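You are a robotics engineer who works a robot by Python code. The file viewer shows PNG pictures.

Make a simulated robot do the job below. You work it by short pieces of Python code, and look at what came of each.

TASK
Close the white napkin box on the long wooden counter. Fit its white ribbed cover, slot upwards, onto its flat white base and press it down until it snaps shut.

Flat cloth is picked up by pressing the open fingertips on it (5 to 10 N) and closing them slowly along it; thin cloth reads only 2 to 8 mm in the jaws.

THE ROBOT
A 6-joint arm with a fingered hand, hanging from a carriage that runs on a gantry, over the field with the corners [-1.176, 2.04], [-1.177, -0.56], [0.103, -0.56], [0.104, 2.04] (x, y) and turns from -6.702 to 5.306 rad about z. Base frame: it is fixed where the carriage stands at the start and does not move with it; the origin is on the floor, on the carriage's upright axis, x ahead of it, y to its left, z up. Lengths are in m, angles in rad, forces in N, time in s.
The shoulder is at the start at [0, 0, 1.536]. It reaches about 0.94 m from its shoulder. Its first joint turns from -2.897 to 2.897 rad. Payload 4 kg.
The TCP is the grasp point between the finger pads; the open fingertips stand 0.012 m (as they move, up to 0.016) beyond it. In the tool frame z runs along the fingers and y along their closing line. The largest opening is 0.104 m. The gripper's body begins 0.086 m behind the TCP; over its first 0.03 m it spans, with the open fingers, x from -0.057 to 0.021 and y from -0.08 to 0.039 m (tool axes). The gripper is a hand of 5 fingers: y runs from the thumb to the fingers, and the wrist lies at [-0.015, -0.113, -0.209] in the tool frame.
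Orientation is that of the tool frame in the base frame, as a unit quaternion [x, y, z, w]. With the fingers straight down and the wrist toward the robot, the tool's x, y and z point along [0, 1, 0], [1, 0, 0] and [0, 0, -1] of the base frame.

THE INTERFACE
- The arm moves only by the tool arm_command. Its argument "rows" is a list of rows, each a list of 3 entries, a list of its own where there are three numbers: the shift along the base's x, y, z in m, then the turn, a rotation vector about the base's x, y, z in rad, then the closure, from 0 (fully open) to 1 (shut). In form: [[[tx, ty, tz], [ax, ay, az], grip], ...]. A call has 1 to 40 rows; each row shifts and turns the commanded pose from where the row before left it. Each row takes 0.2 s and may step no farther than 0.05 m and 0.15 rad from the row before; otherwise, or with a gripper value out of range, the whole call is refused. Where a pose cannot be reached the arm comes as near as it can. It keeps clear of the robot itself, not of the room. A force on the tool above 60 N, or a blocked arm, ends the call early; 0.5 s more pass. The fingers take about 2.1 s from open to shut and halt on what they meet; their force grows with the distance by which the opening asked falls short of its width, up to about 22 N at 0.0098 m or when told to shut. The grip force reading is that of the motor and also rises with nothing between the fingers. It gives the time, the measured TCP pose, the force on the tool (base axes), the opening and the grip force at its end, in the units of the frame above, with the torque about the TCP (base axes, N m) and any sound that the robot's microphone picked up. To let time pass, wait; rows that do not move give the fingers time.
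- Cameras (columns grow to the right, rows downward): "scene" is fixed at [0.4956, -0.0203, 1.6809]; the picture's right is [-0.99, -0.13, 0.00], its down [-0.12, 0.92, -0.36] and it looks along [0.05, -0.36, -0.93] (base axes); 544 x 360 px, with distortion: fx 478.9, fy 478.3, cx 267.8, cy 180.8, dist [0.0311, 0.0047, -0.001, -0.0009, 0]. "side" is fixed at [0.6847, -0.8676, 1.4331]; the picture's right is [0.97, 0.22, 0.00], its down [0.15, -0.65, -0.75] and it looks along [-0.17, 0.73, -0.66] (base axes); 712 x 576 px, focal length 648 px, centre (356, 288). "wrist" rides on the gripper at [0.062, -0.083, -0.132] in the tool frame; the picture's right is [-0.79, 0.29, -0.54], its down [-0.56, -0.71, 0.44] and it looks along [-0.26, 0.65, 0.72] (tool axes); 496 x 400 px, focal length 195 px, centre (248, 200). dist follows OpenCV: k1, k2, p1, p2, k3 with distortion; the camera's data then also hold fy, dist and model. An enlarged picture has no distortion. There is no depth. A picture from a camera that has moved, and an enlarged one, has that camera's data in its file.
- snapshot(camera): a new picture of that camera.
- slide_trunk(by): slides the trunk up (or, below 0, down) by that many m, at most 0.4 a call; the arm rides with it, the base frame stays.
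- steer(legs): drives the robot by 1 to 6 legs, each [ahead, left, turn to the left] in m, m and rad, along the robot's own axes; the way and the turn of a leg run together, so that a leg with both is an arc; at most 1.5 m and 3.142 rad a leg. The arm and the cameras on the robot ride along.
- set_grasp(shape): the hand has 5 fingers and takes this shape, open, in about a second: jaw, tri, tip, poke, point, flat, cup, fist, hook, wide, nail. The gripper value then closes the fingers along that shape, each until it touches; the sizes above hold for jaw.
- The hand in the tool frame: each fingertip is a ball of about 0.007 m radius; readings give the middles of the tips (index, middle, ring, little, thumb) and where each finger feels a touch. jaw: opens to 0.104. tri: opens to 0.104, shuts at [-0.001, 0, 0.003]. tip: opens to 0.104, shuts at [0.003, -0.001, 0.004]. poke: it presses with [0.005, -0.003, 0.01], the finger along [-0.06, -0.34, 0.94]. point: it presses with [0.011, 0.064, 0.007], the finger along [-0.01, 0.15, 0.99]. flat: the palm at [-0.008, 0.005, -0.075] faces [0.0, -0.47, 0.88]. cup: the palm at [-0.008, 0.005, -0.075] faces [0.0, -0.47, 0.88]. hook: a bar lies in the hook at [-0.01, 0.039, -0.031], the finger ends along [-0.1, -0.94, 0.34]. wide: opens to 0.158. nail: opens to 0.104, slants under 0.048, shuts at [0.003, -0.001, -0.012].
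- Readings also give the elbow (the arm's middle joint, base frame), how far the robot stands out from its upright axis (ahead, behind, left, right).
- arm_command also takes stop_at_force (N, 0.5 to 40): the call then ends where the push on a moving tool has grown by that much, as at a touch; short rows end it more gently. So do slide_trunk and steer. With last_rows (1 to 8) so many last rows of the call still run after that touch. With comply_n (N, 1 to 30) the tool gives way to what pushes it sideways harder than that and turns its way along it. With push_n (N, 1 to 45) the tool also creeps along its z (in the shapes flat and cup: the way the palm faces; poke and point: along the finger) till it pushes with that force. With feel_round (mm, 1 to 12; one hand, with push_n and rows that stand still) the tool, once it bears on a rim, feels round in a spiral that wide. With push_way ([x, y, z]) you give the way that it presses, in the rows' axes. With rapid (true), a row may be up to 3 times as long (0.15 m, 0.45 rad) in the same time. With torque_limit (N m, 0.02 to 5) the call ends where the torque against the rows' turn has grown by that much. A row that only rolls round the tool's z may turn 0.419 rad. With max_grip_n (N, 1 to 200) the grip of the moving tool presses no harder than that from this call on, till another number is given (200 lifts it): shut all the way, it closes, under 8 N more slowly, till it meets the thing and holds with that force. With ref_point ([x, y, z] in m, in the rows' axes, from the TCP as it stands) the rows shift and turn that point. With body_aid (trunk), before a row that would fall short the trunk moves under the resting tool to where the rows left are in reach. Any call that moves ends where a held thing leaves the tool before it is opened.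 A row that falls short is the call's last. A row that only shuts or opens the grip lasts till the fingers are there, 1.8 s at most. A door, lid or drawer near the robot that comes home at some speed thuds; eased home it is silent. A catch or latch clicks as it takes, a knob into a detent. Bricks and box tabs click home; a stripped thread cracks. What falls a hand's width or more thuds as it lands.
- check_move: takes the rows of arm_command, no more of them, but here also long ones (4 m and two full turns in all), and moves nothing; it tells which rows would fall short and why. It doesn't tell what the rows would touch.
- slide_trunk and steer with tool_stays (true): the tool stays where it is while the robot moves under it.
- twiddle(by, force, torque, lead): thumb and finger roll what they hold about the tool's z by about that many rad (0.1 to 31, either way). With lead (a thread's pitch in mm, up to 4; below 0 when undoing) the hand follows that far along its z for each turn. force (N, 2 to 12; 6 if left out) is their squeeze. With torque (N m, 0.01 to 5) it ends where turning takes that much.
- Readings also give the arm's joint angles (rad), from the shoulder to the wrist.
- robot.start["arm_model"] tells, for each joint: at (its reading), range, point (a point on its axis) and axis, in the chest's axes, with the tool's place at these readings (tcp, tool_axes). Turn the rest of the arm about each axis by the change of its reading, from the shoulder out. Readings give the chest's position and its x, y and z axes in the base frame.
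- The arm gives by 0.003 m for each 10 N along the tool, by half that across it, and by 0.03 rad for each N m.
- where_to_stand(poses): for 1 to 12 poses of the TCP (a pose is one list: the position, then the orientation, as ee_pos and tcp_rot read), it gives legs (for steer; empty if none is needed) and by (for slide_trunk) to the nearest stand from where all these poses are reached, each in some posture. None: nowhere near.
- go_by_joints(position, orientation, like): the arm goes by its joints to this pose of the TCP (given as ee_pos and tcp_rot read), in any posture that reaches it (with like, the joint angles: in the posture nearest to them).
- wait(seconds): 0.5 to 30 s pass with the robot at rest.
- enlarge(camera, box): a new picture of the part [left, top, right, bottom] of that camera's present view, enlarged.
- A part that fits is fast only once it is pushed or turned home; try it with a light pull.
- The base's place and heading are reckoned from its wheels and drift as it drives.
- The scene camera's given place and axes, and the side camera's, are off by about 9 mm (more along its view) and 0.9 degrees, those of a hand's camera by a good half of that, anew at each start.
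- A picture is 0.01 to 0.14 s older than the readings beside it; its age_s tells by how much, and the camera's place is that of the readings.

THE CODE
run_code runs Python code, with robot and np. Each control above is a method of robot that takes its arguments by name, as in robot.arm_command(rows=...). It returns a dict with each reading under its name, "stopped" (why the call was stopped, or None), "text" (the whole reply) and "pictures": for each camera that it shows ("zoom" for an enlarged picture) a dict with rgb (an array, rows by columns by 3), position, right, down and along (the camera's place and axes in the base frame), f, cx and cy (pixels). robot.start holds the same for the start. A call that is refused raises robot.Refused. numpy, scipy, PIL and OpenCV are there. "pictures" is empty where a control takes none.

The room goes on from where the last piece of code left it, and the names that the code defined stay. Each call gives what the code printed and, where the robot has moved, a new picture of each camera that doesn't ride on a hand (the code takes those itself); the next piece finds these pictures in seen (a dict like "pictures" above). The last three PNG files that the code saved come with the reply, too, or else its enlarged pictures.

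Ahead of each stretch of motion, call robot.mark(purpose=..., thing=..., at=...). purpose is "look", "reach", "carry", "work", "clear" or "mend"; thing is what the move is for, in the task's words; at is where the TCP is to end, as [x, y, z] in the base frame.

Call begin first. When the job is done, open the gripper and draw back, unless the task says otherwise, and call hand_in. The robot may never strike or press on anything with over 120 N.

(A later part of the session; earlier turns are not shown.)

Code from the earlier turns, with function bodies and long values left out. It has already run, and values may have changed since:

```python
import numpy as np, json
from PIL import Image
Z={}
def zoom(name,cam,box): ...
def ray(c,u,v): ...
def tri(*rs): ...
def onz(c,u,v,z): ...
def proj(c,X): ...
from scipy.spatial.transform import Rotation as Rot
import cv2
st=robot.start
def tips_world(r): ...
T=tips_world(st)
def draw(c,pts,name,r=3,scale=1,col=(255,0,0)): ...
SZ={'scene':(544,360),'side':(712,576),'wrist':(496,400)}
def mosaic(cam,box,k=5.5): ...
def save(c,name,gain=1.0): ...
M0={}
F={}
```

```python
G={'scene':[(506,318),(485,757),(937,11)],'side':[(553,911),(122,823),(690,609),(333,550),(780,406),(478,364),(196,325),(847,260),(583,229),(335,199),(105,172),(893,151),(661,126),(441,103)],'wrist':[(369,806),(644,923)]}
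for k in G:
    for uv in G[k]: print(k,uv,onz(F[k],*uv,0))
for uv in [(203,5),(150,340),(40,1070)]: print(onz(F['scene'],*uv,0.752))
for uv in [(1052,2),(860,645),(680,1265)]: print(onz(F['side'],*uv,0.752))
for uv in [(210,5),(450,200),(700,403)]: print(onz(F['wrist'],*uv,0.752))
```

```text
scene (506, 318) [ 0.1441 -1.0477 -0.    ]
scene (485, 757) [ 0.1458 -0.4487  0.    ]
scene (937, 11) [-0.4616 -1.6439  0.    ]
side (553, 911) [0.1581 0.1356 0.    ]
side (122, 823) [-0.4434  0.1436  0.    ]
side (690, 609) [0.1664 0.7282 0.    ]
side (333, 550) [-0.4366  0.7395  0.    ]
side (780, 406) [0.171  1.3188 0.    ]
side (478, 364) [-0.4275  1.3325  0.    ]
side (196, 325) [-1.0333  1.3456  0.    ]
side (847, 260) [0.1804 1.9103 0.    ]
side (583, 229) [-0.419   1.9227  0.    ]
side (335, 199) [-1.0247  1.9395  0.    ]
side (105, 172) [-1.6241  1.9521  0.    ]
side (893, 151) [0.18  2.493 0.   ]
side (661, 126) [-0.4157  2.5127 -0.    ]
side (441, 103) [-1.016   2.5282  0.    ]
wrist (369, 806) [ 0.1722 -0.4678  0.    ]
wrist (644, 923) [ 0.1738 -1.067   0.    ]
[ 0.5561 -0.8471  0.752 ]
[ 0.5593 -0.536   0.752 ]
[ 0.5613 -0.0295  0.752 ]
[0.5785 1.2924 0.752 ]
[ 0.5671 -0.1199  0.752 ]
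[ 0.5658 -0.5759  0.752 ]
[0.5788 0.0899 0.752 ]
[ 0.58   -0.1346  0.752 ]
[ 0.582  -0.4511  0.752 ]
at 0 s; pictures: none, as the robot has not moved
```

```python
from scipy.optimize import least_squares
from scipy.ndimage import map_coordinates, gaussian_filter
def gray(c,s=0.8):
    k='g%.1f'%s
    if k not in c: c[k]=gaussian_filter(c['rgb'].astype(float).mean(2),s)
    return c[k]
def ridge_pts(c,p,q,n=8,hw=6):
    p=np.array(p,float);q=np.array(q,float);t=(q-p)/np.linalg.norm(q-p);nn=np.array([-t[1],t[0]]);out=[]
    g=gray(c,1.0);L=np.linalg.norm(q-p)
    for s in np.linspace(0.1,0.9,n):
        o=np.arange(-hw,hw+.01,0.25);a=np.linspace(-0.05*L,0.05*L,15)
        P=(p+s*(q-p))[None,None]+o[:,None,None]*nn+a[None,:,None]*t
        pr=map_coordinates(g,[P[...,1],P[...,0]],order=1).mean(1)
        pr=pr-np.linspace(pr[0],pr[-1],len(pr));i=pr.argmin()
        if 3<i<len(o)-4: out.append(p+s*(q-p)+o[i]*nn+0.5)
    return out
# grid lines: (camera, axis, index, p, q); x lines: x=x0+i*pitch ; y lines: y=y0+j*pitch
GL=[('scene',0,0,(521,5),(469,1070)),('scene',1,-1,(175,280),(920,365)),('scene',1,0,(110,708),(968,821)),('scene',0,-1,(937,11),(964,345)),('scene',1,-2,(810,0),(970,15)),
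('side',0,0,(910,110),(398,1265)),('side',0,-1,(692,88),(300,592)),('side',0,-1,(225,692),(2,980)),('side',0,-2,(483,67),(97,417)),
('side',1,1,(2,798),(760,953)),('side',1,2,(245,535),(858,636)),('side',1,3,(40,303),(920,426)),('side',1,4,(105,172),(968,275)),('side',1,5,(300,88),(1002,163)),
('wrist',1,0,(560,460),(262,995)),('wrist',1,1,(2,607),(370,322)),('wrist',0,0,(2,652),(835,1000)),('wrist',1,-1,(673,765),(629,997)),('wrist',1,-2,(842,790),(844,997))]
GO=[(k,ax,i,np.array(ridge_pts(F[k],p,q))) for k,ax,i,p,q in GL]
print([len(g[3]) for g in GO])
def snap_edge(c,pts,closed=True,hw=4,cen=None):
    pts=np.array(pts,float);g=gray(c,0.9);out=[]
    gy,gx=np.gradient(g)
    for p in pts:
        x,y=int(round(p[0])),int(round(p[1]))
        sl=(slice(max(0,y-hw),y+hw+1),slice(max(0,x-hw),x+hw+1))
        J=np.array([[np.sum(gx[sl]**2),np.sum(gx[sl]*gy[sl])],[np.sum(gx[sl]*gy[sl]),np.sum(gy[sl]**2)]])
        nn=np.linalg.eigh(J)[1][:,1];o=np.arange(-hw,hw+.01,0.2);P=p+o[:,None]*nn
        pr=np.abs(np.gradient(map_coordinates(g,[P[:,1],P[:,0]],order=3,prefilter=False)))*np.exp(-(o/hw)**2/2)
        out.append(P[pr.argmax()]+0.5)
    return np.array(out)
OB=[
('scene','hole',[(835,727),(800,741),(786,775),(780,840),(790,868),(828,883),(865,868),(881,835),(885,770),(872,741)]),
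('scene','outer',[(770,542),(850,545),(940,550),(1000,573),(1032,630),(990,1040),(915,1088),(800,1084),(705,1078),(650,1045),(625,980),(645,810),(668,630),(705,567)]),
('scene','slot',[(305,156),(345,160),(372,177),(376,200),(352,305),(328,410),(315,436),(290,445),(240,440),(213,428),(207,405),(233,292),(259,185),(275,163)]),
('scene','bot',[(230,641),(300,650),(400,659),(450,648),(490,620),(512,575),(540,430),(570,290)]),
('side','hole',[(360,271),(315,285),(296,315),(287,380),(300,417),(365,442),(410,428),(431,395),(437,330),(420,295)]),
('side','outer',[(480,692),(330,672),(190,654),(110,615),(63,530),(95,350),(135,155),(636,215),(630,400),(621,590),(580,660)]),
('side','slot',[(1230,453),(1320,466),(1370,490),(1385,520),(1404,680),(1422,835),(1410,860),(1372,870),(1270,853),(1220,828),(1199,790),(1190,630),(1182,485),(1195,462)]),
('side','bot',[(879,690),(872,900),(866,1110),(885,1205),(950,1285),(1050,1335),(1200,1365),(1400,1402),(1480,1388)]),
('wrist','hole',[(207,256),(194,268),(205,292),(250,330),(280,342),(294,330),(283,305),(240,270)]),
('wrist','slot',[(557,104),(552,115),(565,132),(620,180),(680,230),(693,234),(692,215),(630,160),(580,117)]),
('wrist','bot',[(380,235),(390,265),(420,292),(500,352),(580,415),(615,432)]),
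('wrist','outer',[(36,205),(48,240),(330,458),(365,470),(392,455),(410,410)])]
OB=[(k,n,snap_edge(M0[k],p)) for k,n,p in OB]
R0=Rot.from_quat(st['tcp_rot']).as_matrix()
def corr(c,p,Rt=None):
    # p: 6 corrections; for the wrist given in tool axes
    dr,dt=np.array(p[:3]),np.array(p[3:6])
    if Rt is not None: dr=Rt@dr;dt=Rt@dt
    R=Rot.from_rotvec(dr).as_matrix();o=dict(c)
    for a in('right','down','along'):o[a]=R@c[a]
    o['position']=c['position']+dt;return o
def sd_rr(P,a,b,r):
    q=np.abs(P[:,:2])-np.array([a-r,b-r]);return np.linalg.norm(np.maximum(q,0),axis=1)+np.minimum(q.max(1),0)-r
def rr(a,b,r,z,n=12,m=10):
    P=[]
    cs=[(1,1),(-1,1),(-1,-1),(1,-1)]
    for i,(sx,sy) in enumerate(cs):
        for t in np.linspace(i*np.pi/2,(i+1)*np.pi/2,n): P.append([sx*(a-r)+r*np.cos(t),sy*(b-r)+r*np.sin(t),z])
    return np.array(P)
def poly_res(c,X,uv):
    Q=proj(c,X);A=Q;B=np.roll(Q,-1,0);D=B-A;L=(D**2).sum(1)+1e-12
    t=np.clip(((uv[:,None]-A)*D).sum(2)/L,0,1);E=uv[:,None]-(A+t[...,None]*D);d=np.linalg.norm(E,axis=2);i=d.argmin(1);j=np.arange(len(uv))
    return d[j,i]*np.sign(D[i,0]*E[j,i,1]-D[i,1]*E[j,i,0])
P0=dict(scene=np.zeros(6),side=np.zeros(6),wrist=np.zeros(6),grid=np.array([0.165,-0.46,0.6,0]),base=np.array([0.635,-0.259,0.755,0.04]),
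 hole=np.array([0.0185,0.03,0.018]),outer=np.array([0.069,0.101,0.04,-0.001]),cov=np.array([0.835,-0.385,0.757,-0.05,0,0.05]),slot=np.array([0.02,0.053,0.013,0.1]),bot=np.array([0.069,0.101,0.04]))
def pack(P): return np.concatenate([P[k] for k in P])
def unpack(x,P):
    o={};i=0
    for k in P: o[k]=x[i:i+len(P[k])];i+=len(P[k])
    return o
def curve(P,n,cov=None):
    if n in('hole','outer'):
        X=rr(*P['hole'],0) if n=='hole' else rr(*P['outer'])
        return Rot.from_rotvec([0,0,P['base'][3]]).apply(X)+P['base'][:3]
    X=rr(*P['slot']) if n=='slot' else rr(*P['bot'],0)
    cv=P['cov'] if cov is None else cov
    return Rot.from_rotvec(cv[3:]).apply(X)+cv[:3]
TIP=[(Z['sc_hand'],'scene',[0,1,3,4],[(109,295),(107,253),(132,144),(372,306)],4),(Z['sd_hand'],'side',[0,1,2,3,4],[(478,435),(447,485),(405,518),(337,520),(127,398)],5),(F['wrist'],'wrist',[0,1,2,4],[(648,470),(686,497),(728,519),(575,783)],4)]
SCR=[((342,107),(22,124)),((428,99),(22,124)),]
SCsc=np.array([(342,107),(428,99),(430,153),(343,161)])+.5;SCsd=np.array([(125,182),(22,124),(77,76),(175,133)])+.5
def cc(P,k,c,Rt=R0): return corr(c,P[k],Rt if k=='wrist' else None)
def res0(P,parts=False):
    r={}
    r['prior']=np.concatenate([P[k]/(np.array([.009]*3+[.006]*3)*s) for k,s in(('scene',1),('side',1),('wrist',.6))]+[[P['grid'][3]/0.002,(P['grid'][2]-0.6)/0.003,(P['outer'][3]+0.001)/0.001]])
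    g=[];Rg=Rot.from_rotvec([0,0,P['grid'][3]]).as_matrix()
    for k,ax,i,uv in GO:
        c=cc(P,k,F[k]);p=np.array([P['grid'][0],P['grid'][1],0])+Rg[:,ax]*i*P['grid'][2];d=Rg[:,1-ax]
        nrm=np.cross(p-c['position'],d);nrm/=np.linalg.norm(nrm)
        g+= [ray(c,*q)[1]@nrm*c['f']/1.0 for q in uv]
    r['grid']=np.array(g)
    r['obj']=np.concatenate([poly_res(cc(P,k,M0[k]),curve(P,n),uv)/(2.0 if n in('outer','bot') else 1.0) for k,n,uv in OB])
    r['tip']=np.concatenate([((proj(cc(P,k,c),T[ix])-np.array(uv))/s).ravel() for c,k,ix,uv,s in TIP])
    a=cc(P,'scene',Z['sc_hand']);b=cc(P,'side',Z['sd_hand']);e=[]
    for p,q in zip(SCsc,SCsd):
        (p1,d1),(p2,d2)=ray(a,*p),ray(b,*q);n_=np.cross(d1,d2);e.append((p2-p1)@n_/np.linalg.norm(n_)/0.0005)
    r['scr']=np.array(e)
    return r if parts else np.concatenate(list(r.values()))
s=least_squares(lambda x:res0(unpack(x,P0)),pack(P0),loss='soft_l1',x_scale=0.01)
P1=unpack(s.x,P0);sd=unpack(np.sqrt(np.diag(np.linalg.pinv(s.jac.T@s.jac))),P0)
for k in P1: print(k,P1[k],'+-',sd[k])
for k,v in res0(P1,True).items(): print(k,np.sqrt((v**2).mean()),np.abs(v).max())
print(res0(P1,True)['tip'],res0(P1,True)['scr'])
def overlay(c,curves,name,gain=1.1,pts=None):
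    im=np.ascontiguousarray(np.clip(c['rgb']*gain,0,255).astype(np.uint8))
    cols=[(255,0,0),(0,255,0),(0,120,255),(255,0,255),(255,255,0),(0,255,255)]
    for i,X in enumerate(curves):
        cv2.polylines(im,[np.round((proj(c,X)-.5)*16).astype(np.int32)],True,cols[i%6],1,cv2.LINE_AA,4)
    if pts is not None:
        for u,v in proj(c,pts): cv2.circle(im,(int(u),int(v)),4,(255,0,0),1)
    Image.fromarray(im).save(name)
for k in M0: overlay(cc(P1,k,M0[k]),[curve(P1,n) for n in('hole','outer','slot','bot')],'o_'+k+'.png')
```

```text
[8, 8, 8, 8, 7, 8, 8, 8, 8, 8, 8, 8, 8, 8, 8, 8, 8, 8, 8]
scene [-0.0071 -0.0059  0.0072 -0.0008 -0.0002 -0.0097] +- [0.001  0.0012 0.002  0.0012 0.0015 0.0019]
side [ 0.0065 -0.0096  0.0076 -0.0048 -0.0039  0.0017] +- [0.0004 0.0007 0.002  0.0015 0.0016 0.0016]
wrist [ 0.0037  0.0023  0.0055  0.0048 -0.005  -0.001 ] +- [0.0014 0.0009 0.0022 0.0008 0.0008 0.001 ]
grid [ 0.1615 -0.46    0.5991  0.0006] +- [0.0013 0.001  0.0007 0.002 ]
base [ 0.634  -0.2608  0.7617  0.0724] +- [0.0011 0.001  0.0008 0.0041]
hole [0.018  0.029  0.0181] +- [0.0001 0.0002 0.0006]
outer [ 0.0666  0.099   0.0389 -0.0008] +- [0.0003 0.0004 0.0011 0.0004]
cov [ 0.8334 -0.3915  0.7665 -0.065  -0.0054  0.0178] +- [0.0016 0.0014 0.001  0.0023 0.005  0.0028]
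slot [0.0205 0.0529 0.013  0.097 ] +- [0.0001 0.0002 0.0004 0.0006]
bot [0.0664 0.099  0.0397] +- [0.0005 0.0005 0.0011]
prior 0.8040827909595487 1.6163619031466585
grid 0.17793447689176164 1.7058856512770963
obj 0.4546362784670145 2.902533670045059
tip 0.4998282953262129 1.0906428742149046
scr 0.37337194956338216 0.6223061171679043
[ 0.3195 -0.0802  0.0885  0.2524 -0.2652  0.3913  0.3921 -0.7099 -0.9528
  0.0866 -0.2606 -1.0906  0.0936 -0.2254  0.8194  0.3975 -0.0978 -0.2153
  0.0671  0.5412 -0.5872  0.1291 -0.5087  0.7769  0.3948 -0.7997] [ 0.6223 -0.082   0.1401 -0.3795]
at 0 s; pictures: o_scene.png, o_side.png, o_wrist.png
```

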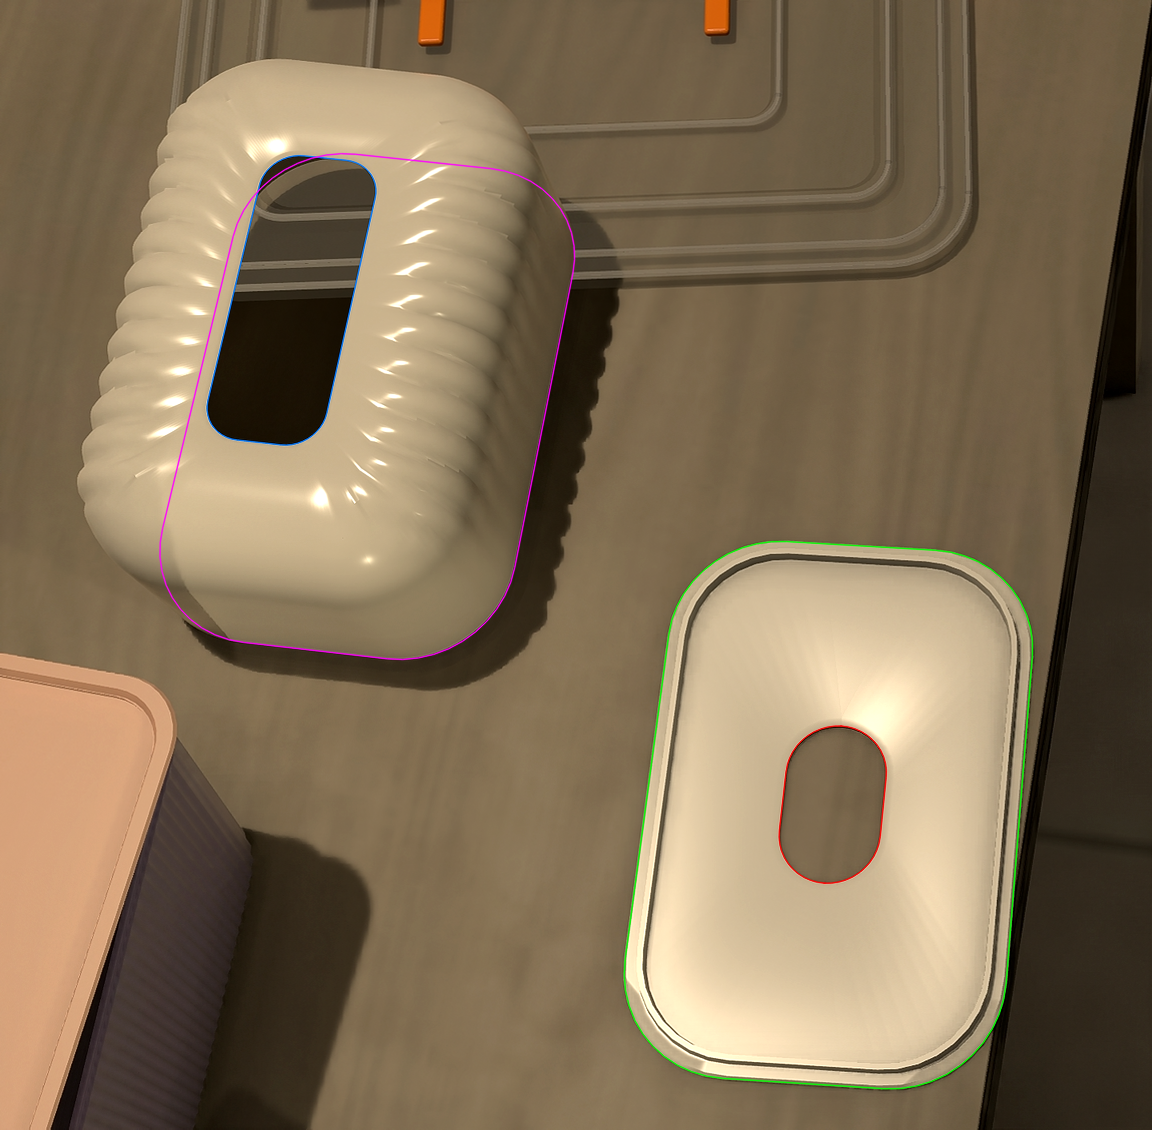

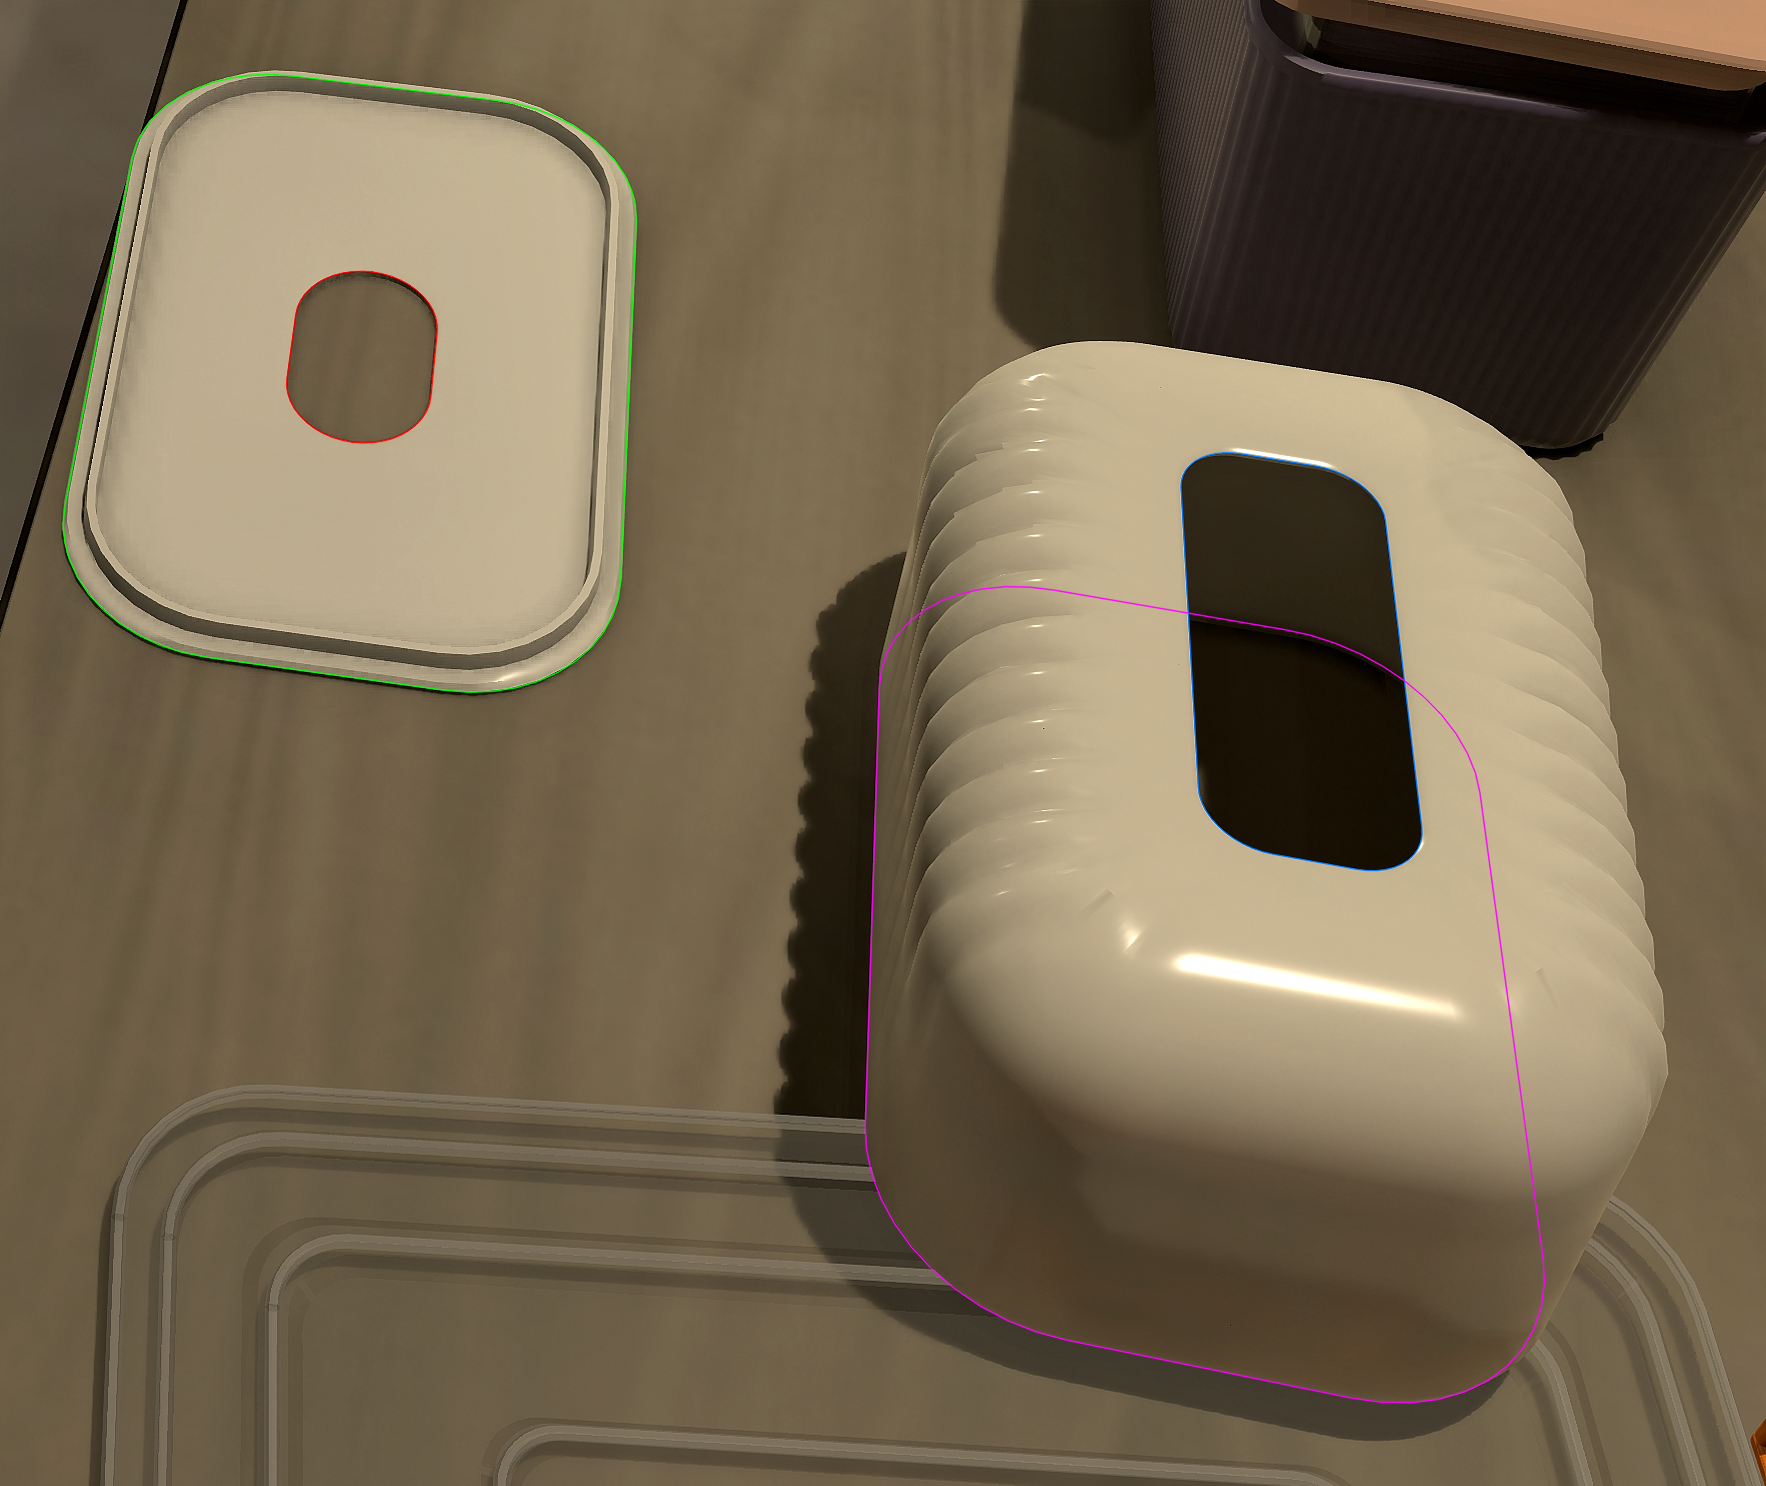

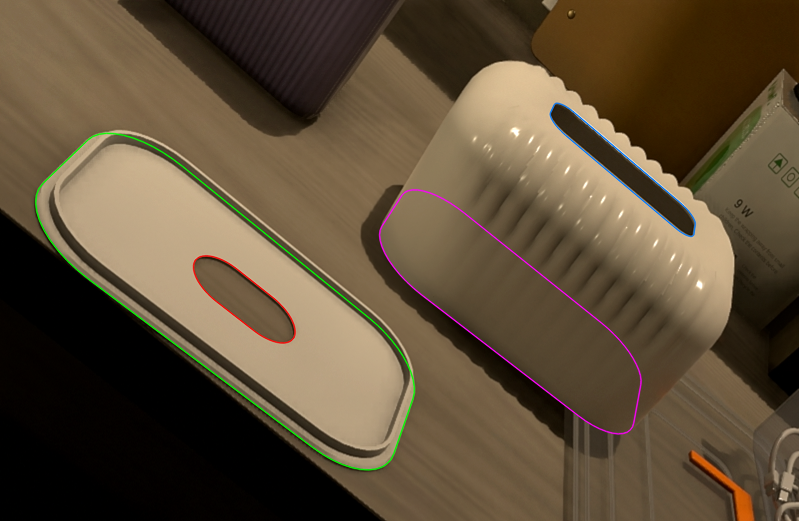

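```python
C0={k:cc(P1,k,M0[k]) for k in M0}
def sdf_cov(X,a,b,r,H,rt):
    d2=sd_rr(X,a,b,r)+rt;dz=X[:,2]-(H-rt)
    return np.hypot(np.maximum(d2,0),np.maximum(dz,0))+np.minimum(np.maximum(d2,dz),0)-rt
def sil(c,uv,cv,shape):
    Rc=Rot.from_rotvec(cv[3:]);o=[]
    for q in uv:
        p,d=ray(c,*q);t0=(cv[:3]-p)@d;t=t0+np.linspace(-.16,.16,321);X=Rc.inv().apply(p+t[:,None]*d-cv[:3])
        s_=sdf_cov(X,*shape);s_=np.maximum(s_,-X[:,2]);o.append(s_.min())
    return np.array(o)
S_end=[('scene',[(280,59),(360,66),(440,76),(490,98),(525,132),(130,575),(100,545)]),('side',[(1100,341),(1250,360),(1385,381),(1470,412),(1040,352),(1600,1230),(1570,1285)]),('wrist',[(500,62),(470,80),(430,145),(720,335),(690,375)])]
S_rib=[('scene',[(78,485),(82,450),(91,415),(99,380),(107,348),(116,315),(124,283),(133,250),(141,218),(149,187),(157,156)]),('side',[(1667,1060),(1664,1010),(1653,955),(1644,895),(1635,840),(1626,795),(1618,745)])]
S_end=[(k,snap_edge(M0[k],p)) for k,p in S_end];S_rib=[(k,snap_edge(M0[k],p)) for k,p in S_rib]
for rt in (0.02,0.025,0.03,0.035):
    print(rt,[ (sil(C0[k],p,P1['cov'],(0.0664,0.099,0.0397,0.097,rt))*1000).round(1) for k,p in S_end+S_rib])
# rim top, outer edge
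RIM=[('side',[(280,71),(400,85),(490,95),(330,636),(220,622),(440,653),(613,400),(620,220),(105,350)]),('wrist',[(125,131),(250,213),(330,277),(380,320)])]
RIM=[(k,snap_edge(M0[k],p,hw=3)) for k,p in RIM]
def rimc(P,q): return Rot.from_rotvec([0,0,P['base'][3]]).apply(rr(*q))+P['base'][:3]
s=least_squares(lambda q:np.concatenate([poly_res(C0[k],rimc(P1,[q[0],q[1],0.035,q[2]]),p) for k,p in RIM]),[0.062,0.095,0.006],x_scale=0.001,loss='soft_l1');print(s.x,s.fun.round(1))
rimq=[s.x[0],s.x[1],0.035,s.x[2]]
am=st['arm_model']
def fk(q):
    R=np.eye(3);t=np.zeros(3);pts=[]
    for i in range(7):
        ax=np.array(am['axis'][i]);p=np.array(am['point'][i]);pts.append(R@p+t)
        if np.linalg.norm(ax)<.5: continue
        Ri=Rot.from_rotvec(ax/np.linalg.norm(ax)*(q[i]-am['at'][i])).as_matrix()
        t=t+R@(p-Ri@p);R=R@Ri
    return R@np.array(am['tcp'])+t,R@np.array(am['tool_axes']).T,np.array(pts)
def ik(p,Rm,q0):
    lo=np.array(am['range'])[:,0]-1e-6;hi=np.array(am['range'])[:,1]+1e-6
    def f(q):
        a,b,_=fk(q);return np.r_[a-p,0.3*Rot.from_matrix(b@Rm.T).as_rotvec()]
    s=least_squares(f,np.clip(q0,lo+1e-7,hi-1e-7),bounds=(lo,hi));return s.x,np.linalg.norm(s.fun)
Rdown=np.array([[0,1,0],[1,0,0],[0,0,-1.]])
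Rg=Rot.from_rotvec(P1['cov'][3:]).as_matrix()@Rdown;Rp=Rot.from_rotvec([0,0,P1['base'][3]]).as_matrix()@Rdown
poses=[[0.834,-0.385,0.90,*Rot.from_matrix(Rg).as_quat()],[0.834,-0.385,0.82,*Rot.from_matrix(Rg).as_quat()],[0.634,-0.261,0.87,*Rot.from_matrix(Rp).as_quat()],[0.634,-0.261,0.81,*Rot.from_matrix(Rp).as_quat()]]
print(robot.where_to_stand(poses=[list(map(float,p)) for p in poses])['text'])
for cx_,cy_,cz_ in [(0.1,0,1.3),(0.1,-0.1,1.3),(0.1,-0.2,1.35),(0.1,-0.3,1.4),(0.1,-0.3,1.3),(0.1,-0.38,1.35),(0.1,-0.2,1.25)]:
    print((cx_,cy_,cz_))
    for p in poses:
        q,e=ik(np.array(p[:3])-[cx_,cy_,cz_],Rot.from_quat(p[3:]).as_matrix(),[0.3,0.6,0,1,-0.3,-0.7,0]);print('  ',q.round(2),round(e,4),'elbow',(fk(q)[2][3]+[cx_,cy_,cz_]).round(2))
```

```text
0.02 [array([-2.4, -2.3, -2.3, -1.1,  0.9,  1.2,  0.3]), array([-3.4, -2.9, -2.8, -3.3, -3.2,  1.8,  1.7]), array([-2.9,  0.3,  1. ,  0.3,  4.3]), array([-0.1, -0.5, -0.5, -0.4, -0.4, -0.5, -0.5, -0.5, -0.6, -0.7, -0.8]), array([ 0.5, -0.3, -0.5, -0.3, -0.3, -0.4, -0.3])]
0.025 [array([-0.7, -0.6, -0.6, -0.1,  0.9,  1.2,  0.7]), array([-1.3, -0.8, -0.8, -1.3, -1.2,  1.8,  1.7]), array([-0.9,  0.5,  1. ,  0.4,  4.3]), array([1.2, 1.1, 1.1, 1.3, 1.2, 1.1, 1.1, 1.1, 1.1, 1. , 0.9]), array([1.4, 1.1, 1. , 1.2, 1.3, 1.1, 1.2])]
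0.03 [array([1.1, 1.1, 1. , 1. , 1.1, 1.2, 1.3]), array([0.8, 1.2, 1.3, 0.8, 0.8, 1.8, 1.7]), array([1.2, 1.2, 1. , 1.1, 4.3]), array([2.7, 2.7, 2.8, 2.9, 2.8, 2.8, 2.8, 2.7, 2.7, 2.6, 2.5]), array([2.4, 2.6, 2.5, 2.7, 2.8, 2.6, 2.7])]
0.035 [array([2.8, 2.8, 2.7, 2.1, 1.3, 1.2, 2. ]), array([2.8, 3.3, 3.3, 2.9, 2.8, 1.8, 1.7]), array([3.3, 2.3, 1. , 2.3, 4.3]), array([4.1, 4.4, 4.4, 4.6, 4.5, 4.4, 4.4, 4.4, 4.4, 4.3, 4.2]), array([3.6, 4.1, 4.1, 4.2, 4.3, 4.1, 4.2])]
[0.0616 0.0938 0.0058] [ 0.3  0.9  0.8 -0.3 -0.2 -0.3  0.3 -0.6  4.3 -3.1 -2.  -1.8 -2. ]
legs: [[0.1, -0.2999, 0.0]]
by: -0.4
(0.1, 0, 1.3)
   [ 0.59  1.2   0.    0.22 -0.36 -0.71 -0.27] 0.0484 elbow [ 0.4 -0.2  1.2]
   [ 0.58  1.09  0.    0.22 -0.31 -0.59 -0.33] 0.0696 elbow [ 0.39 -0.19  1.16]
   [ 0.74  0.62  0.    1.34 -1.39 -1.11  0.67] 0.0001 elbow [ 0.28 -0.17  1.02]
   [ 0.73  0.52  0.    1.27 -1.08 -1.06  0.33] 0.0 elbow [ 0.26 -0.15  0.99]
(0.1, -0.1, 1.3)
   [ 0.47  1.14  0.    0.34 -0.35 -0.82 -0.17] 0.0095 elbow [ 0.42 -0.26  1.18]
   [ 0.46  1.07  0.    0.24 -0.27 -0.63 -0.26] 0.0298 elbow [ 0.41 -0.25  1.15]
   [ 0.58  0.49  0.    1.57 -1.45 -1.2   0.89] 0.0036 elbow [ 0.28 -0.22  0.99]
   [ 0.56  0.38  0.    1.52 -1.04 -1.15  0.47] 0.0 elbow [ 0.25 -0.19  0.96]
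(0.1, -0.2, 1.35)
   [ 0.32  0.95  0.    0.58 -0.24 -0.87 -0.13] 0.0001 elbow [ 0.41 -0.3   1.16]
   [ 0.31  0.99  0.    0.25 -0.17 -0.57 -0.21] 0.0179 elbow [ 0.42 -0.3   1.17]
   [ 0.34  0.28  0.    1.69 -0.88 -1.25  0.52] 0.0001 elbow [ 0.23 -0.25  1.  ]
   [ 0.28  0.2   0.    1.58 -0.5  -1.12  0.17] 0.0 elbow [ 0.21 -0.23  0.99]
(0.1, -0.3, 1.4)
   [ 0.15  0.85  0.    0.61 -0.07 -0.81 -0.12] 0.0 elbow [ 0.4  -0.35  1.18]
   [ 0.15  0.92  0.    0.24 -0.05 -0.48 -0.15] 0.0219 elbow [ 0.42 -0.35  1.2 ]
   [-0.02  0.17  0.    1.65 -0.08 -1.17  0.03] 0.0 elbow [ 0.2  -0.3   1.04]
   [-0.03  0.16  0.    1.48 -0.05 -0.99  0.01] 0.0 elbow [ 0.2  -0.3   1.03]
(0.1, -0.3, 1.3)
   [ 0.16  0.83  0.    0.97 -0.13 -1.14 -0.06] 0.0 elbow [ 0.4  -0.35  1.07]
   [ 0.15  0.83  0.    0.72 -0.08 -0.89 -0.11] 0.0 elbow [ 0.4  -0.35  1.07]
   [ 0.13  0.34  0.    1.81 -1.09 -1.44  0.93] 0.0001 elbow [ 0.26 -0.32  0.96]
   [-0.01  0.19  0.    1.75 -0.13 -1.29  0.08] 0.0 elbow [ 0.21 -0.3   0.94]
(0.1, -0.38, 1.35)
   [ 0.    0.79  0.    0.89  0.07 -1.02 -0.12] 0.0 elbow [ 0.39 -0.38  1.11]
   [ 0.01  0.87  0.    0.49  0.05 -0.7  -0.09] 0.0003 elbow [ 0.41 -0.38  1.14]
   [-0.32  0.25  0.    1.72  0.56 -1.29 -0.34] 0.0001 elbow [ 0.22 -0.34  0.99]
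   [-0.27  0.2   0.    1.58  0.29 -1.13 -0.1 ] 0.0 elbow [ 0.21 -0.35  0.99]
(0.1, -0.2, 1.25)
   [ 0.35  0.96  0.    0.86 -0.42 -1.15  0.06] 0.0 elbow [ 0.41 -0.31  1.07]
   [ 0.33  0.94  0.    0.66 -0.27 -0.95 -0.09] 0.0 elbow [ 0.41 -0.3   1.06]
   [ 0.06  0.39 -0.    1.89  0.87 -1.67 -0.97] 0.0005 elbow [ 0.28 -0.21  0.92]
   [ 0.37  0.38  0.    1.72 -1.31 -1.3   0.94] 0.0019 elbow [ 0.26 -0.26  0.92]
at 0 s; pictures: scene, side
```

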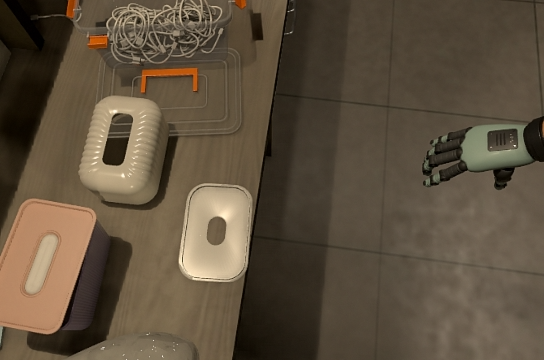

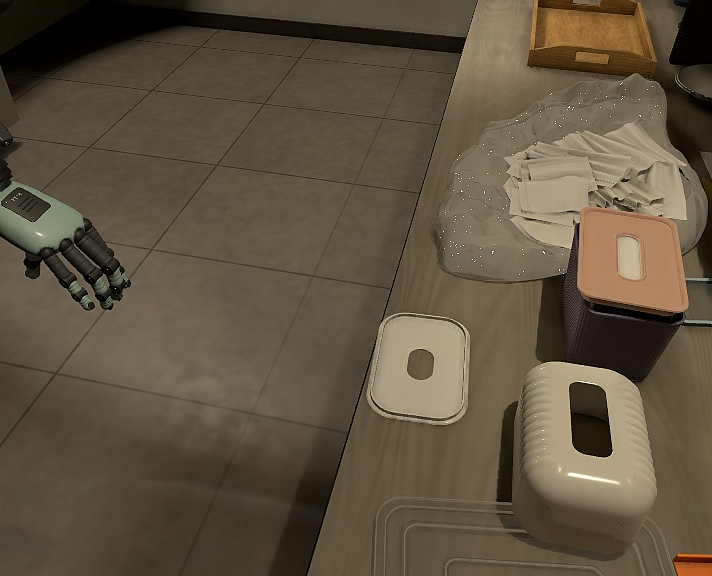

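```python
cw=cc(P1,'wrist',F['wrist'])
foot=onz(cw,828,297,0.76);print('divider foot',foot)
p,d=ray(cw,1032,132);print('divider top',tri((p,d),(foot,np.array([0,0,1.]))))
print('clipboard foot',onz(cw,722,165,0.76),'bulb box',onz(cw,820,270,0.76))
cs=cc(P1,'scene',seen['scene']);cd=cc(P1,'side',seen['side'])
print('purple lid',tri(ray(cs,97,208),ray(cd,580,298)),tri(ray(cs,25,199),ray(cd,688,311)))
print('bin latch',onz(cs,240,5,0.87),onz(cs,98,42,0.87))
def sim(path,chest,q0,lab=''):
    q=np.array(q0,float)
    for p,Rm in path:
        q,e=ik(np.array(p)-chest,Rm,q);print(lab,np.round(p,3),q.round(2),round(e,4))
    return q
ch=np.array([0.1,-0.26,1.536])
q=sim([(np.array([0.31,-0.623,0.913])*(1-t)+t*np.array([0.834,-0.387,1.03]),Rg) for t in np.linspace(0,1,7)],ch,am['at'])
ch=np.array([0.1,-0.26,1.33])
q=sim([([0.834,-0.387,0.825],Rg),([0.834,-0.387,0.855],Rg),([0.74,-0.33,0.86],Rp),([0.634,-0.261,0.85],Rp),([0.634,-0.261,0.82],Rp),([0.634,-0.261,0.89],Rp),([0.56,-0.261,0.90],Rp)],ch,q,'low')
```

```text
divider foot [ 1.1105 -0.6378  0.76  ]
divider top (array([ 1.1085, -0.6436,  1.092 ]), [np.float64(0.0061506643064933725), np.float64(0.006150664306493378)])
clipboard foot [ 1.2312 -0.3378  0.76  ] bulb box [ 1.1955 -0.6127  0.76  ]
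purple lid (array([ 0.8176, -0.235 ,  0.9042]), [np.float64(0.0015886666759458734), np.float64(0.001588666675946169)]) (array([ 0.9411, -0.2328,  0.9088]), [np.float64(0.001316153976733354), np.float64(0.0013161539767337102)])
bin latch [ 0.6547 -0.7246  0.87  ] [ 0.9271 -0.5922  0.87  ]
 [ 0.31  -0.623  0.913] [ 1.52  0.2   0.    1.31 -1.37 -0.91 -0.2 ] 0.0
 [ 0.397 -0.584  0.932] [ 1.26  0.15  0.    1.45 -1.23 -0.93 -0.06] 0.0
 [ 0.485 -0.544  0.952] [ 0.99  0.17  0.    1.49 -1.03 -0.97  0.02] 0.0
 [ 0.572 -0.505  0.972] [ 0.73  0.25  0.    1.45 -0.79 -1.01  0.04] 0.0
 [ 0.659 -0.466  0.991] [ 0.52  0.38  0.    1.31 -0.53 -1.02 -0.01] 0.0
 [ 0.747 -0.426  1.01 ] [ 0.35  0.58  0.    1.05 -0.3  -0.97 -0.08] 0.0
 [ 0.834 -0.387  1.03 ] [ 0.22  0.92  0.    0.45 -0.13 -0.72 -0.15] 0.0007
low [ 0.834 -0.387  0.825] [ 0.22  0.93  0.    0.45 -0.13 -0.72 -0.15] 0.0
low [ 0.834 -0.387  0.855] [ 0.23  0.87  0.    0.65 -0.15 -0.87 -0.12] 0.0003
low [ 0.74 -0.33  0.86] [ 0.24  0.53  0.    1.31 -0.5  -1.17  0.21] 0.0
low [ 0.634 -0.261  0.85 ] [ 0.15  0.22  0.    1.76 -0.53 -1.3   0.34] 0.0
low [ 0.634 -0.261  0.82 ] [ 0.12  0.19  0.    1.7  -0.35 -1.23  0.17] 0.0
low [ 0.634 -0.261  0.89 ] [ 0.21  0.3   0.    1.8  -0.99 -1.38  0.75] 0.0043
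low [ 0.56  -0.261  0.9  ] [ 0.27  0.17  0.    2.03 -1.36 -1.37  1.09] 0.0222
at 0 s; pictures: none, as the robot has not moved
```

```python
robot.mark(purpose='reach',thing='white ribbed cover',at=[0.834,-0.385,0.84])
r=robot.set_grasp(shape='wide');print(r['text'])
H1={'scene':mosaic('scene',[400,105,544,200],k=5),'side':mosaic('side',[0,170,160,320],k=5),'wrist':mosaic('wrist',[180,120,420,380],k=3)}
r1=r;T1=tips_world(r)
for k in H1: overlay(cc(P1,k,H1[k]),[],'h_'+k+'.png',gain=1.5,pts=T1)
```

```text
time_s: 0.9
ee_pos: [0.2104, -0.3633, 0.913]
tcp_rot: [0.707, 0.707, 0.001, -0.001]
ft_force: [-0.2, 0.1, -0.1]
moment: [0.02, 0.01, -0.03]
grip_width: 0.1466
gripper_force: 0.1
shape: wide
fingertips: [[0.0143, 0.084, -0.0162], [-0.0099, 0.0854, -0.0156], [-0.0343, 0.0821, -0.0162], [-0.0591, 0.0753, -0.035], [0.0001, -0.0847, -0.0125]]
joint angles: [1.518, 0.248, 0.0, 1.246, -1.415, -0.916, -0.129]
elbow: [0.0049, -0.1298, 1.1802]
trunk travel left (down, up): [-0.486, 0.112]
robot x, y, heading: [0.0006, 0.0009, 0.001]
stands out: [0.309, 0.094, 0.094, 0.43]
chest position: [-0.0007, -0.0003, 1.5365]
chest axes: [[1.0, 0.0, 0.0], [0.0, 1.0, 0.0], [0.0, 0.0, 1.0]]
at 1 s; pictures: scene, side, h_scene.png, h_side.png, h_wrist.png
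```

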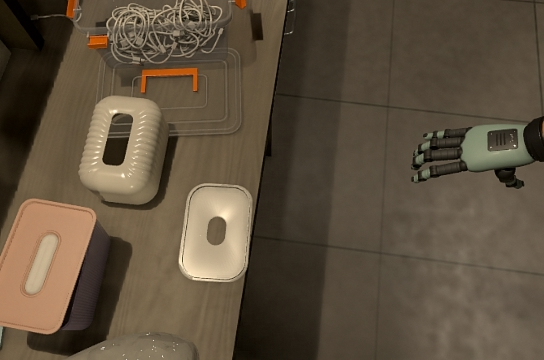

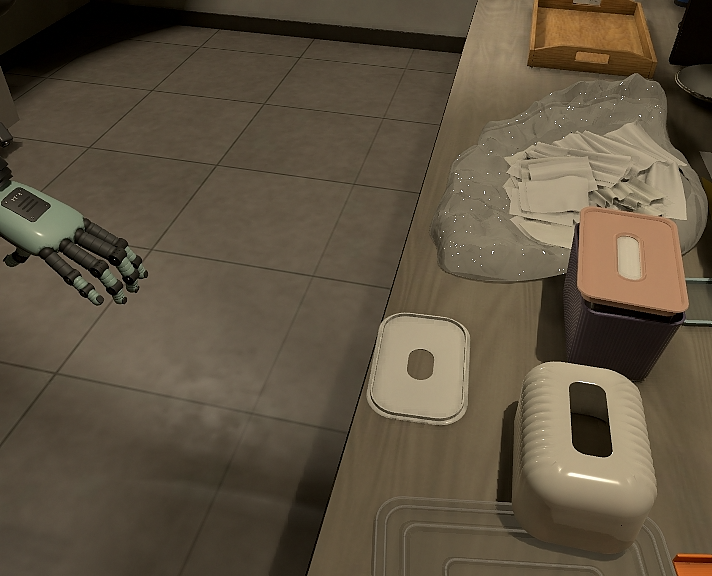

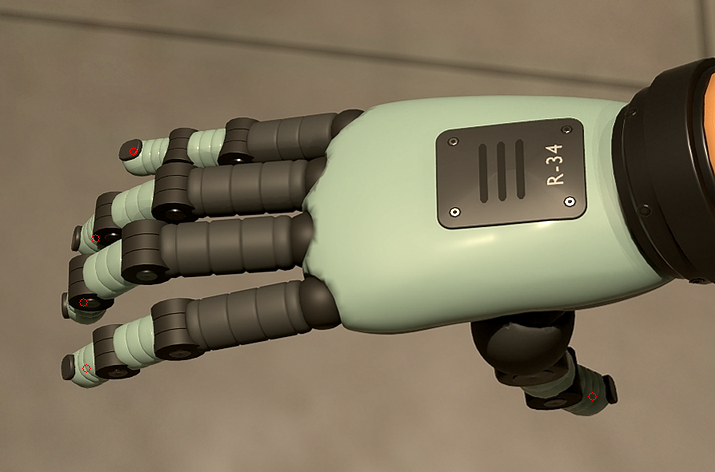

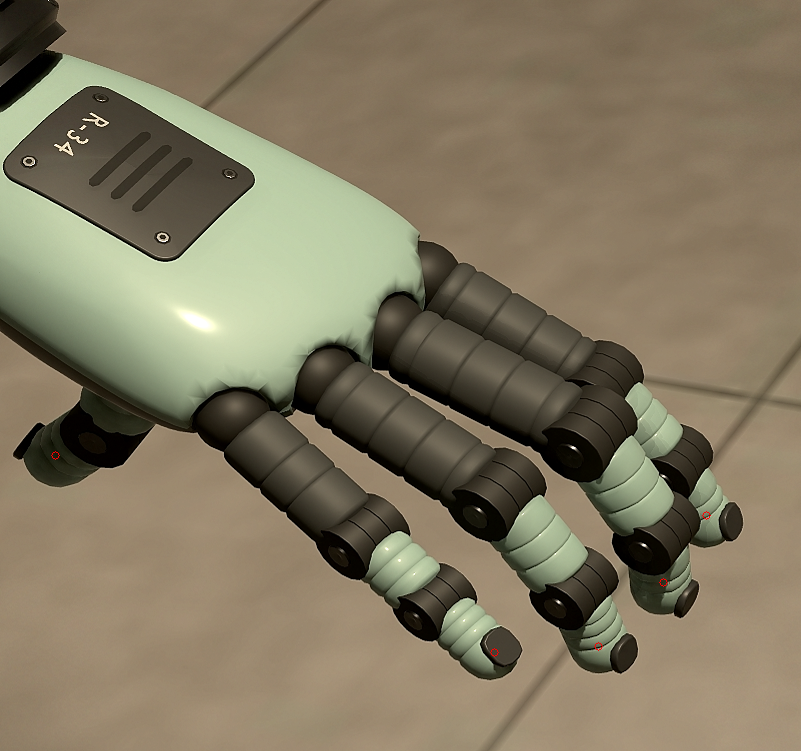

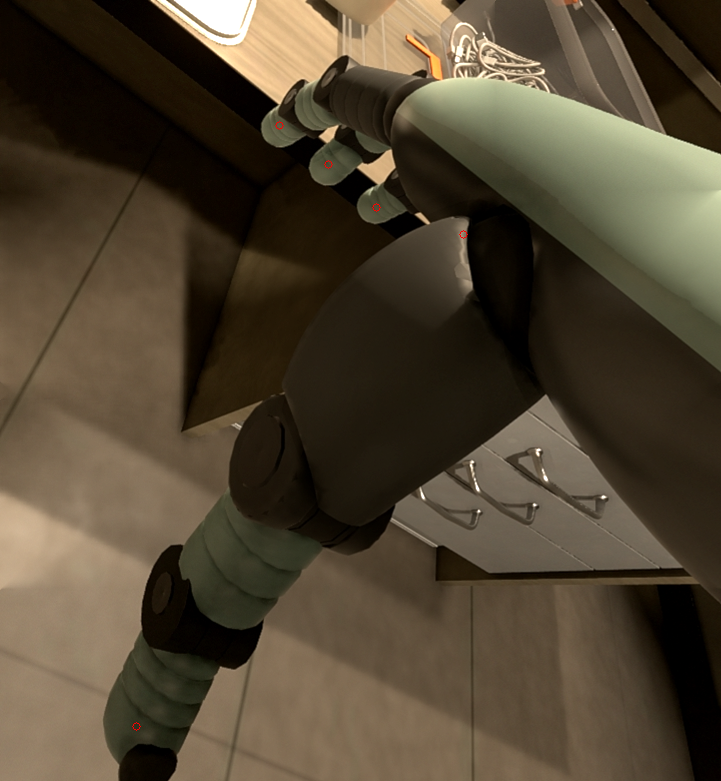

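```python
a,b,cwr=[cc(P1,k,H1[k]) for k in('scene','side','wrist')]
def totool(X,r): return Rot.from_quat(r['tcp_rot']).inv().apply(X-np.array(r['ee_pos']))
J={'midMCP':((305,238),(398,318)),'midPIP':((143,252),(590,432)),'midDIP':((90,283),(656,532)),'ringMCP':((318,183),(328,372)),'ringPIP':((172,192),(497,495)),'ringDIP':((105,218),(573,590)),'litMCP':((345,132),(230,415)),'litPIP':((236,140),(362,535)),'litDIP':((180,146),(434,603)),'idxMCP':((320,303),(430,267)),'idxPIP':((178,330),(605,368)),'idxDIP':((112,352),(683,457))}
JT={}
for k,(p,q) in J.items():
    X,e=tri(ray(a,*p),ray(b,*q));JT[k]=totool(X,r1);print(k,JT[k],np.round(e[0],4))
for k,rs in {'thIP':[ray(a,552,388),ray(b,105,432),ray(cwr,200,607)],'thMCP':[ray(a,528,362),ray(cwr,305,475)],'thMeta':[ray(a,522,335),ray(cwr,420,360)]}.items():
    X,e=tri(*rs);JT[k]=totool(X,r1);print(k,JT[k],np.round(e,4))
scr=[((453.5,142),(163,238)),((567,129.5),(29,162)),((569.5,202),(101,97.5)),((455,212),(230,174))]
SCT=[]
for p,q in scr:
    X,e=tri(ray(a,p[0]+.5,p[1]+.5),ray(b,q[0]+.5,q[1]+.5));SCT.append(totool(X,r1));print('screw',SCT[-1],np.round(e[0],4))
SCT=np.array(SCT)
for depth in (0.04,0.045,0.05,0.055,0.06):
    o={}
    for k,v in JT.items():
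        X=np.array([[v[1],v[0],0.098-depth-v[2]]]);o[k]=round(float(sdf_cov(X,0.069,0.1,0.04,0.098,0.03)[0]),3)
    print(depth,o)
```

```text
midMCP [-0.0088  0.0359 -0.0832] 0.0
midPIP [-0.0097  0.0781 -0.0592] 0.0005
midDIP [-0.0098  0.0875 -0.0316] 0.0002
ringMCP [-0.0293  0.031  -0.0822] 0.0002
ringPIP [-0.0335  0.0684 -0.0578] 0.0008
ringDIP [-0.0345  0.082  -0.0331] 0.0017
litMCP [-0.049   0.0214 -0.083 ] 0.0014
litPIP [-0.0545  0.0483 -0.0594] 0.0007
litDIP [-0.0574  0.0627 -0.0454] 0.0001
idxMCP [ 0.0121  0.031  -0.0817] 0.0
idxPIP [ 0.0155  0.0667 -0.0568] 0.0002
idxDIP [ 0.0152  0.0809 -0.0331] 0.0004
thIP [ 0.0015 -0.0664 -0.023 ] [0.0022 0.0014 0.0018]
thMCP [ 0.0078 -0.0457 -0.0536] [0.0022 0.0022]
thMeta [ 0.0108 -0.0327 -0.0792] [0.0026 0.0026]
screw [-0.0307  0.0025 -0.1141] 0.0001
screw [-0.0306 -0.0242 -0.1291] 0.0
screw [-0.0061 -0.0234 -0.1301] 0.0
screw [-0.0066  0.0032 -0.1149] 0.0001
0.04 {'midMCP': 0.043, 'midPIP': 0.033, 'midDIP': 0.023, 'ringMCP': 0.042, 'ringPIP': 0.026, 'ringDIP': 0.019, 'litMCP': 0.043, 'litPIP': 0.02, 'litDIP': 0.013, 'idxMCP': 0.042, 'idxPIP': 0.024, 'idxDIP': 0.018, 'thIP': 0.0, 'thMCP': 0.014, 'thMeta': 0.039}
0.045 {'midMCP': 0.038, 'midPIP': 0.029, 'midDIP': 0.021, 'ringMCP': 0.037, 'ringPIP': 0.022, 'ringDIP': 0.017, 'litMCP': 0.038, 'litPIP': 0.015, 'litDIP': 0.009, 'idxMCP': 0.037, 'idxPIP': 0.02, 'idxDIP': 0.016, 'thIP': -0.001, 'thMCP': 0.009, 'thMeta': 0.034}
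0.05 {'midMCP': 0.033, 'midPIP': 0.025, 'midDIP': 0.02, 'ringMCP': 0.032, 'ringPIP': 0.018, 'ringDIP': 0.015, 'litMCP': 0.033, 'litPIP': 0.01, 'litDIP': 0.005, 'idxMCP': 0.032, 'idxPIP': 0.016, 'idxDIP': 0.014, 'thIP': -0.002, 'thMCP': 0.004, 'thMeta': 0.029}
0.055 {'midMCP': 0.028, 'midPIP': 0.022, 'midDIP': 0.019, 'ringMCP': 0.027, 'ringPIP': 0.014, 'ringDIP': 0.014, 'litMCP': 0.028, 'litPIP': 0.006, 'litDIP': 0.001, 'idxMCP': 0.027, 'idxPIP': 0.012, 'idxDIP': 0.013, 'thIP': -0.003, 'thMCP': -0.001, 'thMeta': 0.024}
0.06 {'midMCP': 0.023, 'midPIP': 0.019, 'midDIP': 0.019, 'ringMCP': 0.022, 'ringPIP': 0.01, 'ringDIP': 0.013, 'litMCP': 0.023, 'litPIP': 0.001, 'litDIP': -0.002, 'idxMCP': 0.022, 'idxPIP': 0.008, 'idxDIP': 0.012, 'thIP': -0.003, 'thMCP': -0.005, 'thMeta': 0.019}
at 1 s; pictures: none, as the robot has not moved
```

```python
sn=robot.snapshot(camera='wrist');print(sn['text'],sn.keys())
zoom('t_sc','scene',[480,155,544,200]);zoom('t_sd','side',[0,225,70,285]);zoom('t_w','wrist',[190,230,350,390])
for n in('t_sc','t_sd'): save(Z[n],n+'.png',2.2)
Image.fromarray(np.clip(Z['t_w']['rgb']*2.5,0,255).astype(np.uint8)).resize((992,800),Image.LANCZOS).save('t_w.png')
```

```text
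taken dict_keys(['stopped', 'text', 'taken', 'pictures'])
t_sc 3835.2 -1659.6 204.7 (358, 544, 3)
t_sd 6219.0 3417.6 604.8 (576, 712, 3)
t_w 486.4 193.0 -75.0 (400, 496, 3)
at 1 s; pictures: t_sc.png, t_sd.png, t_w.png
```

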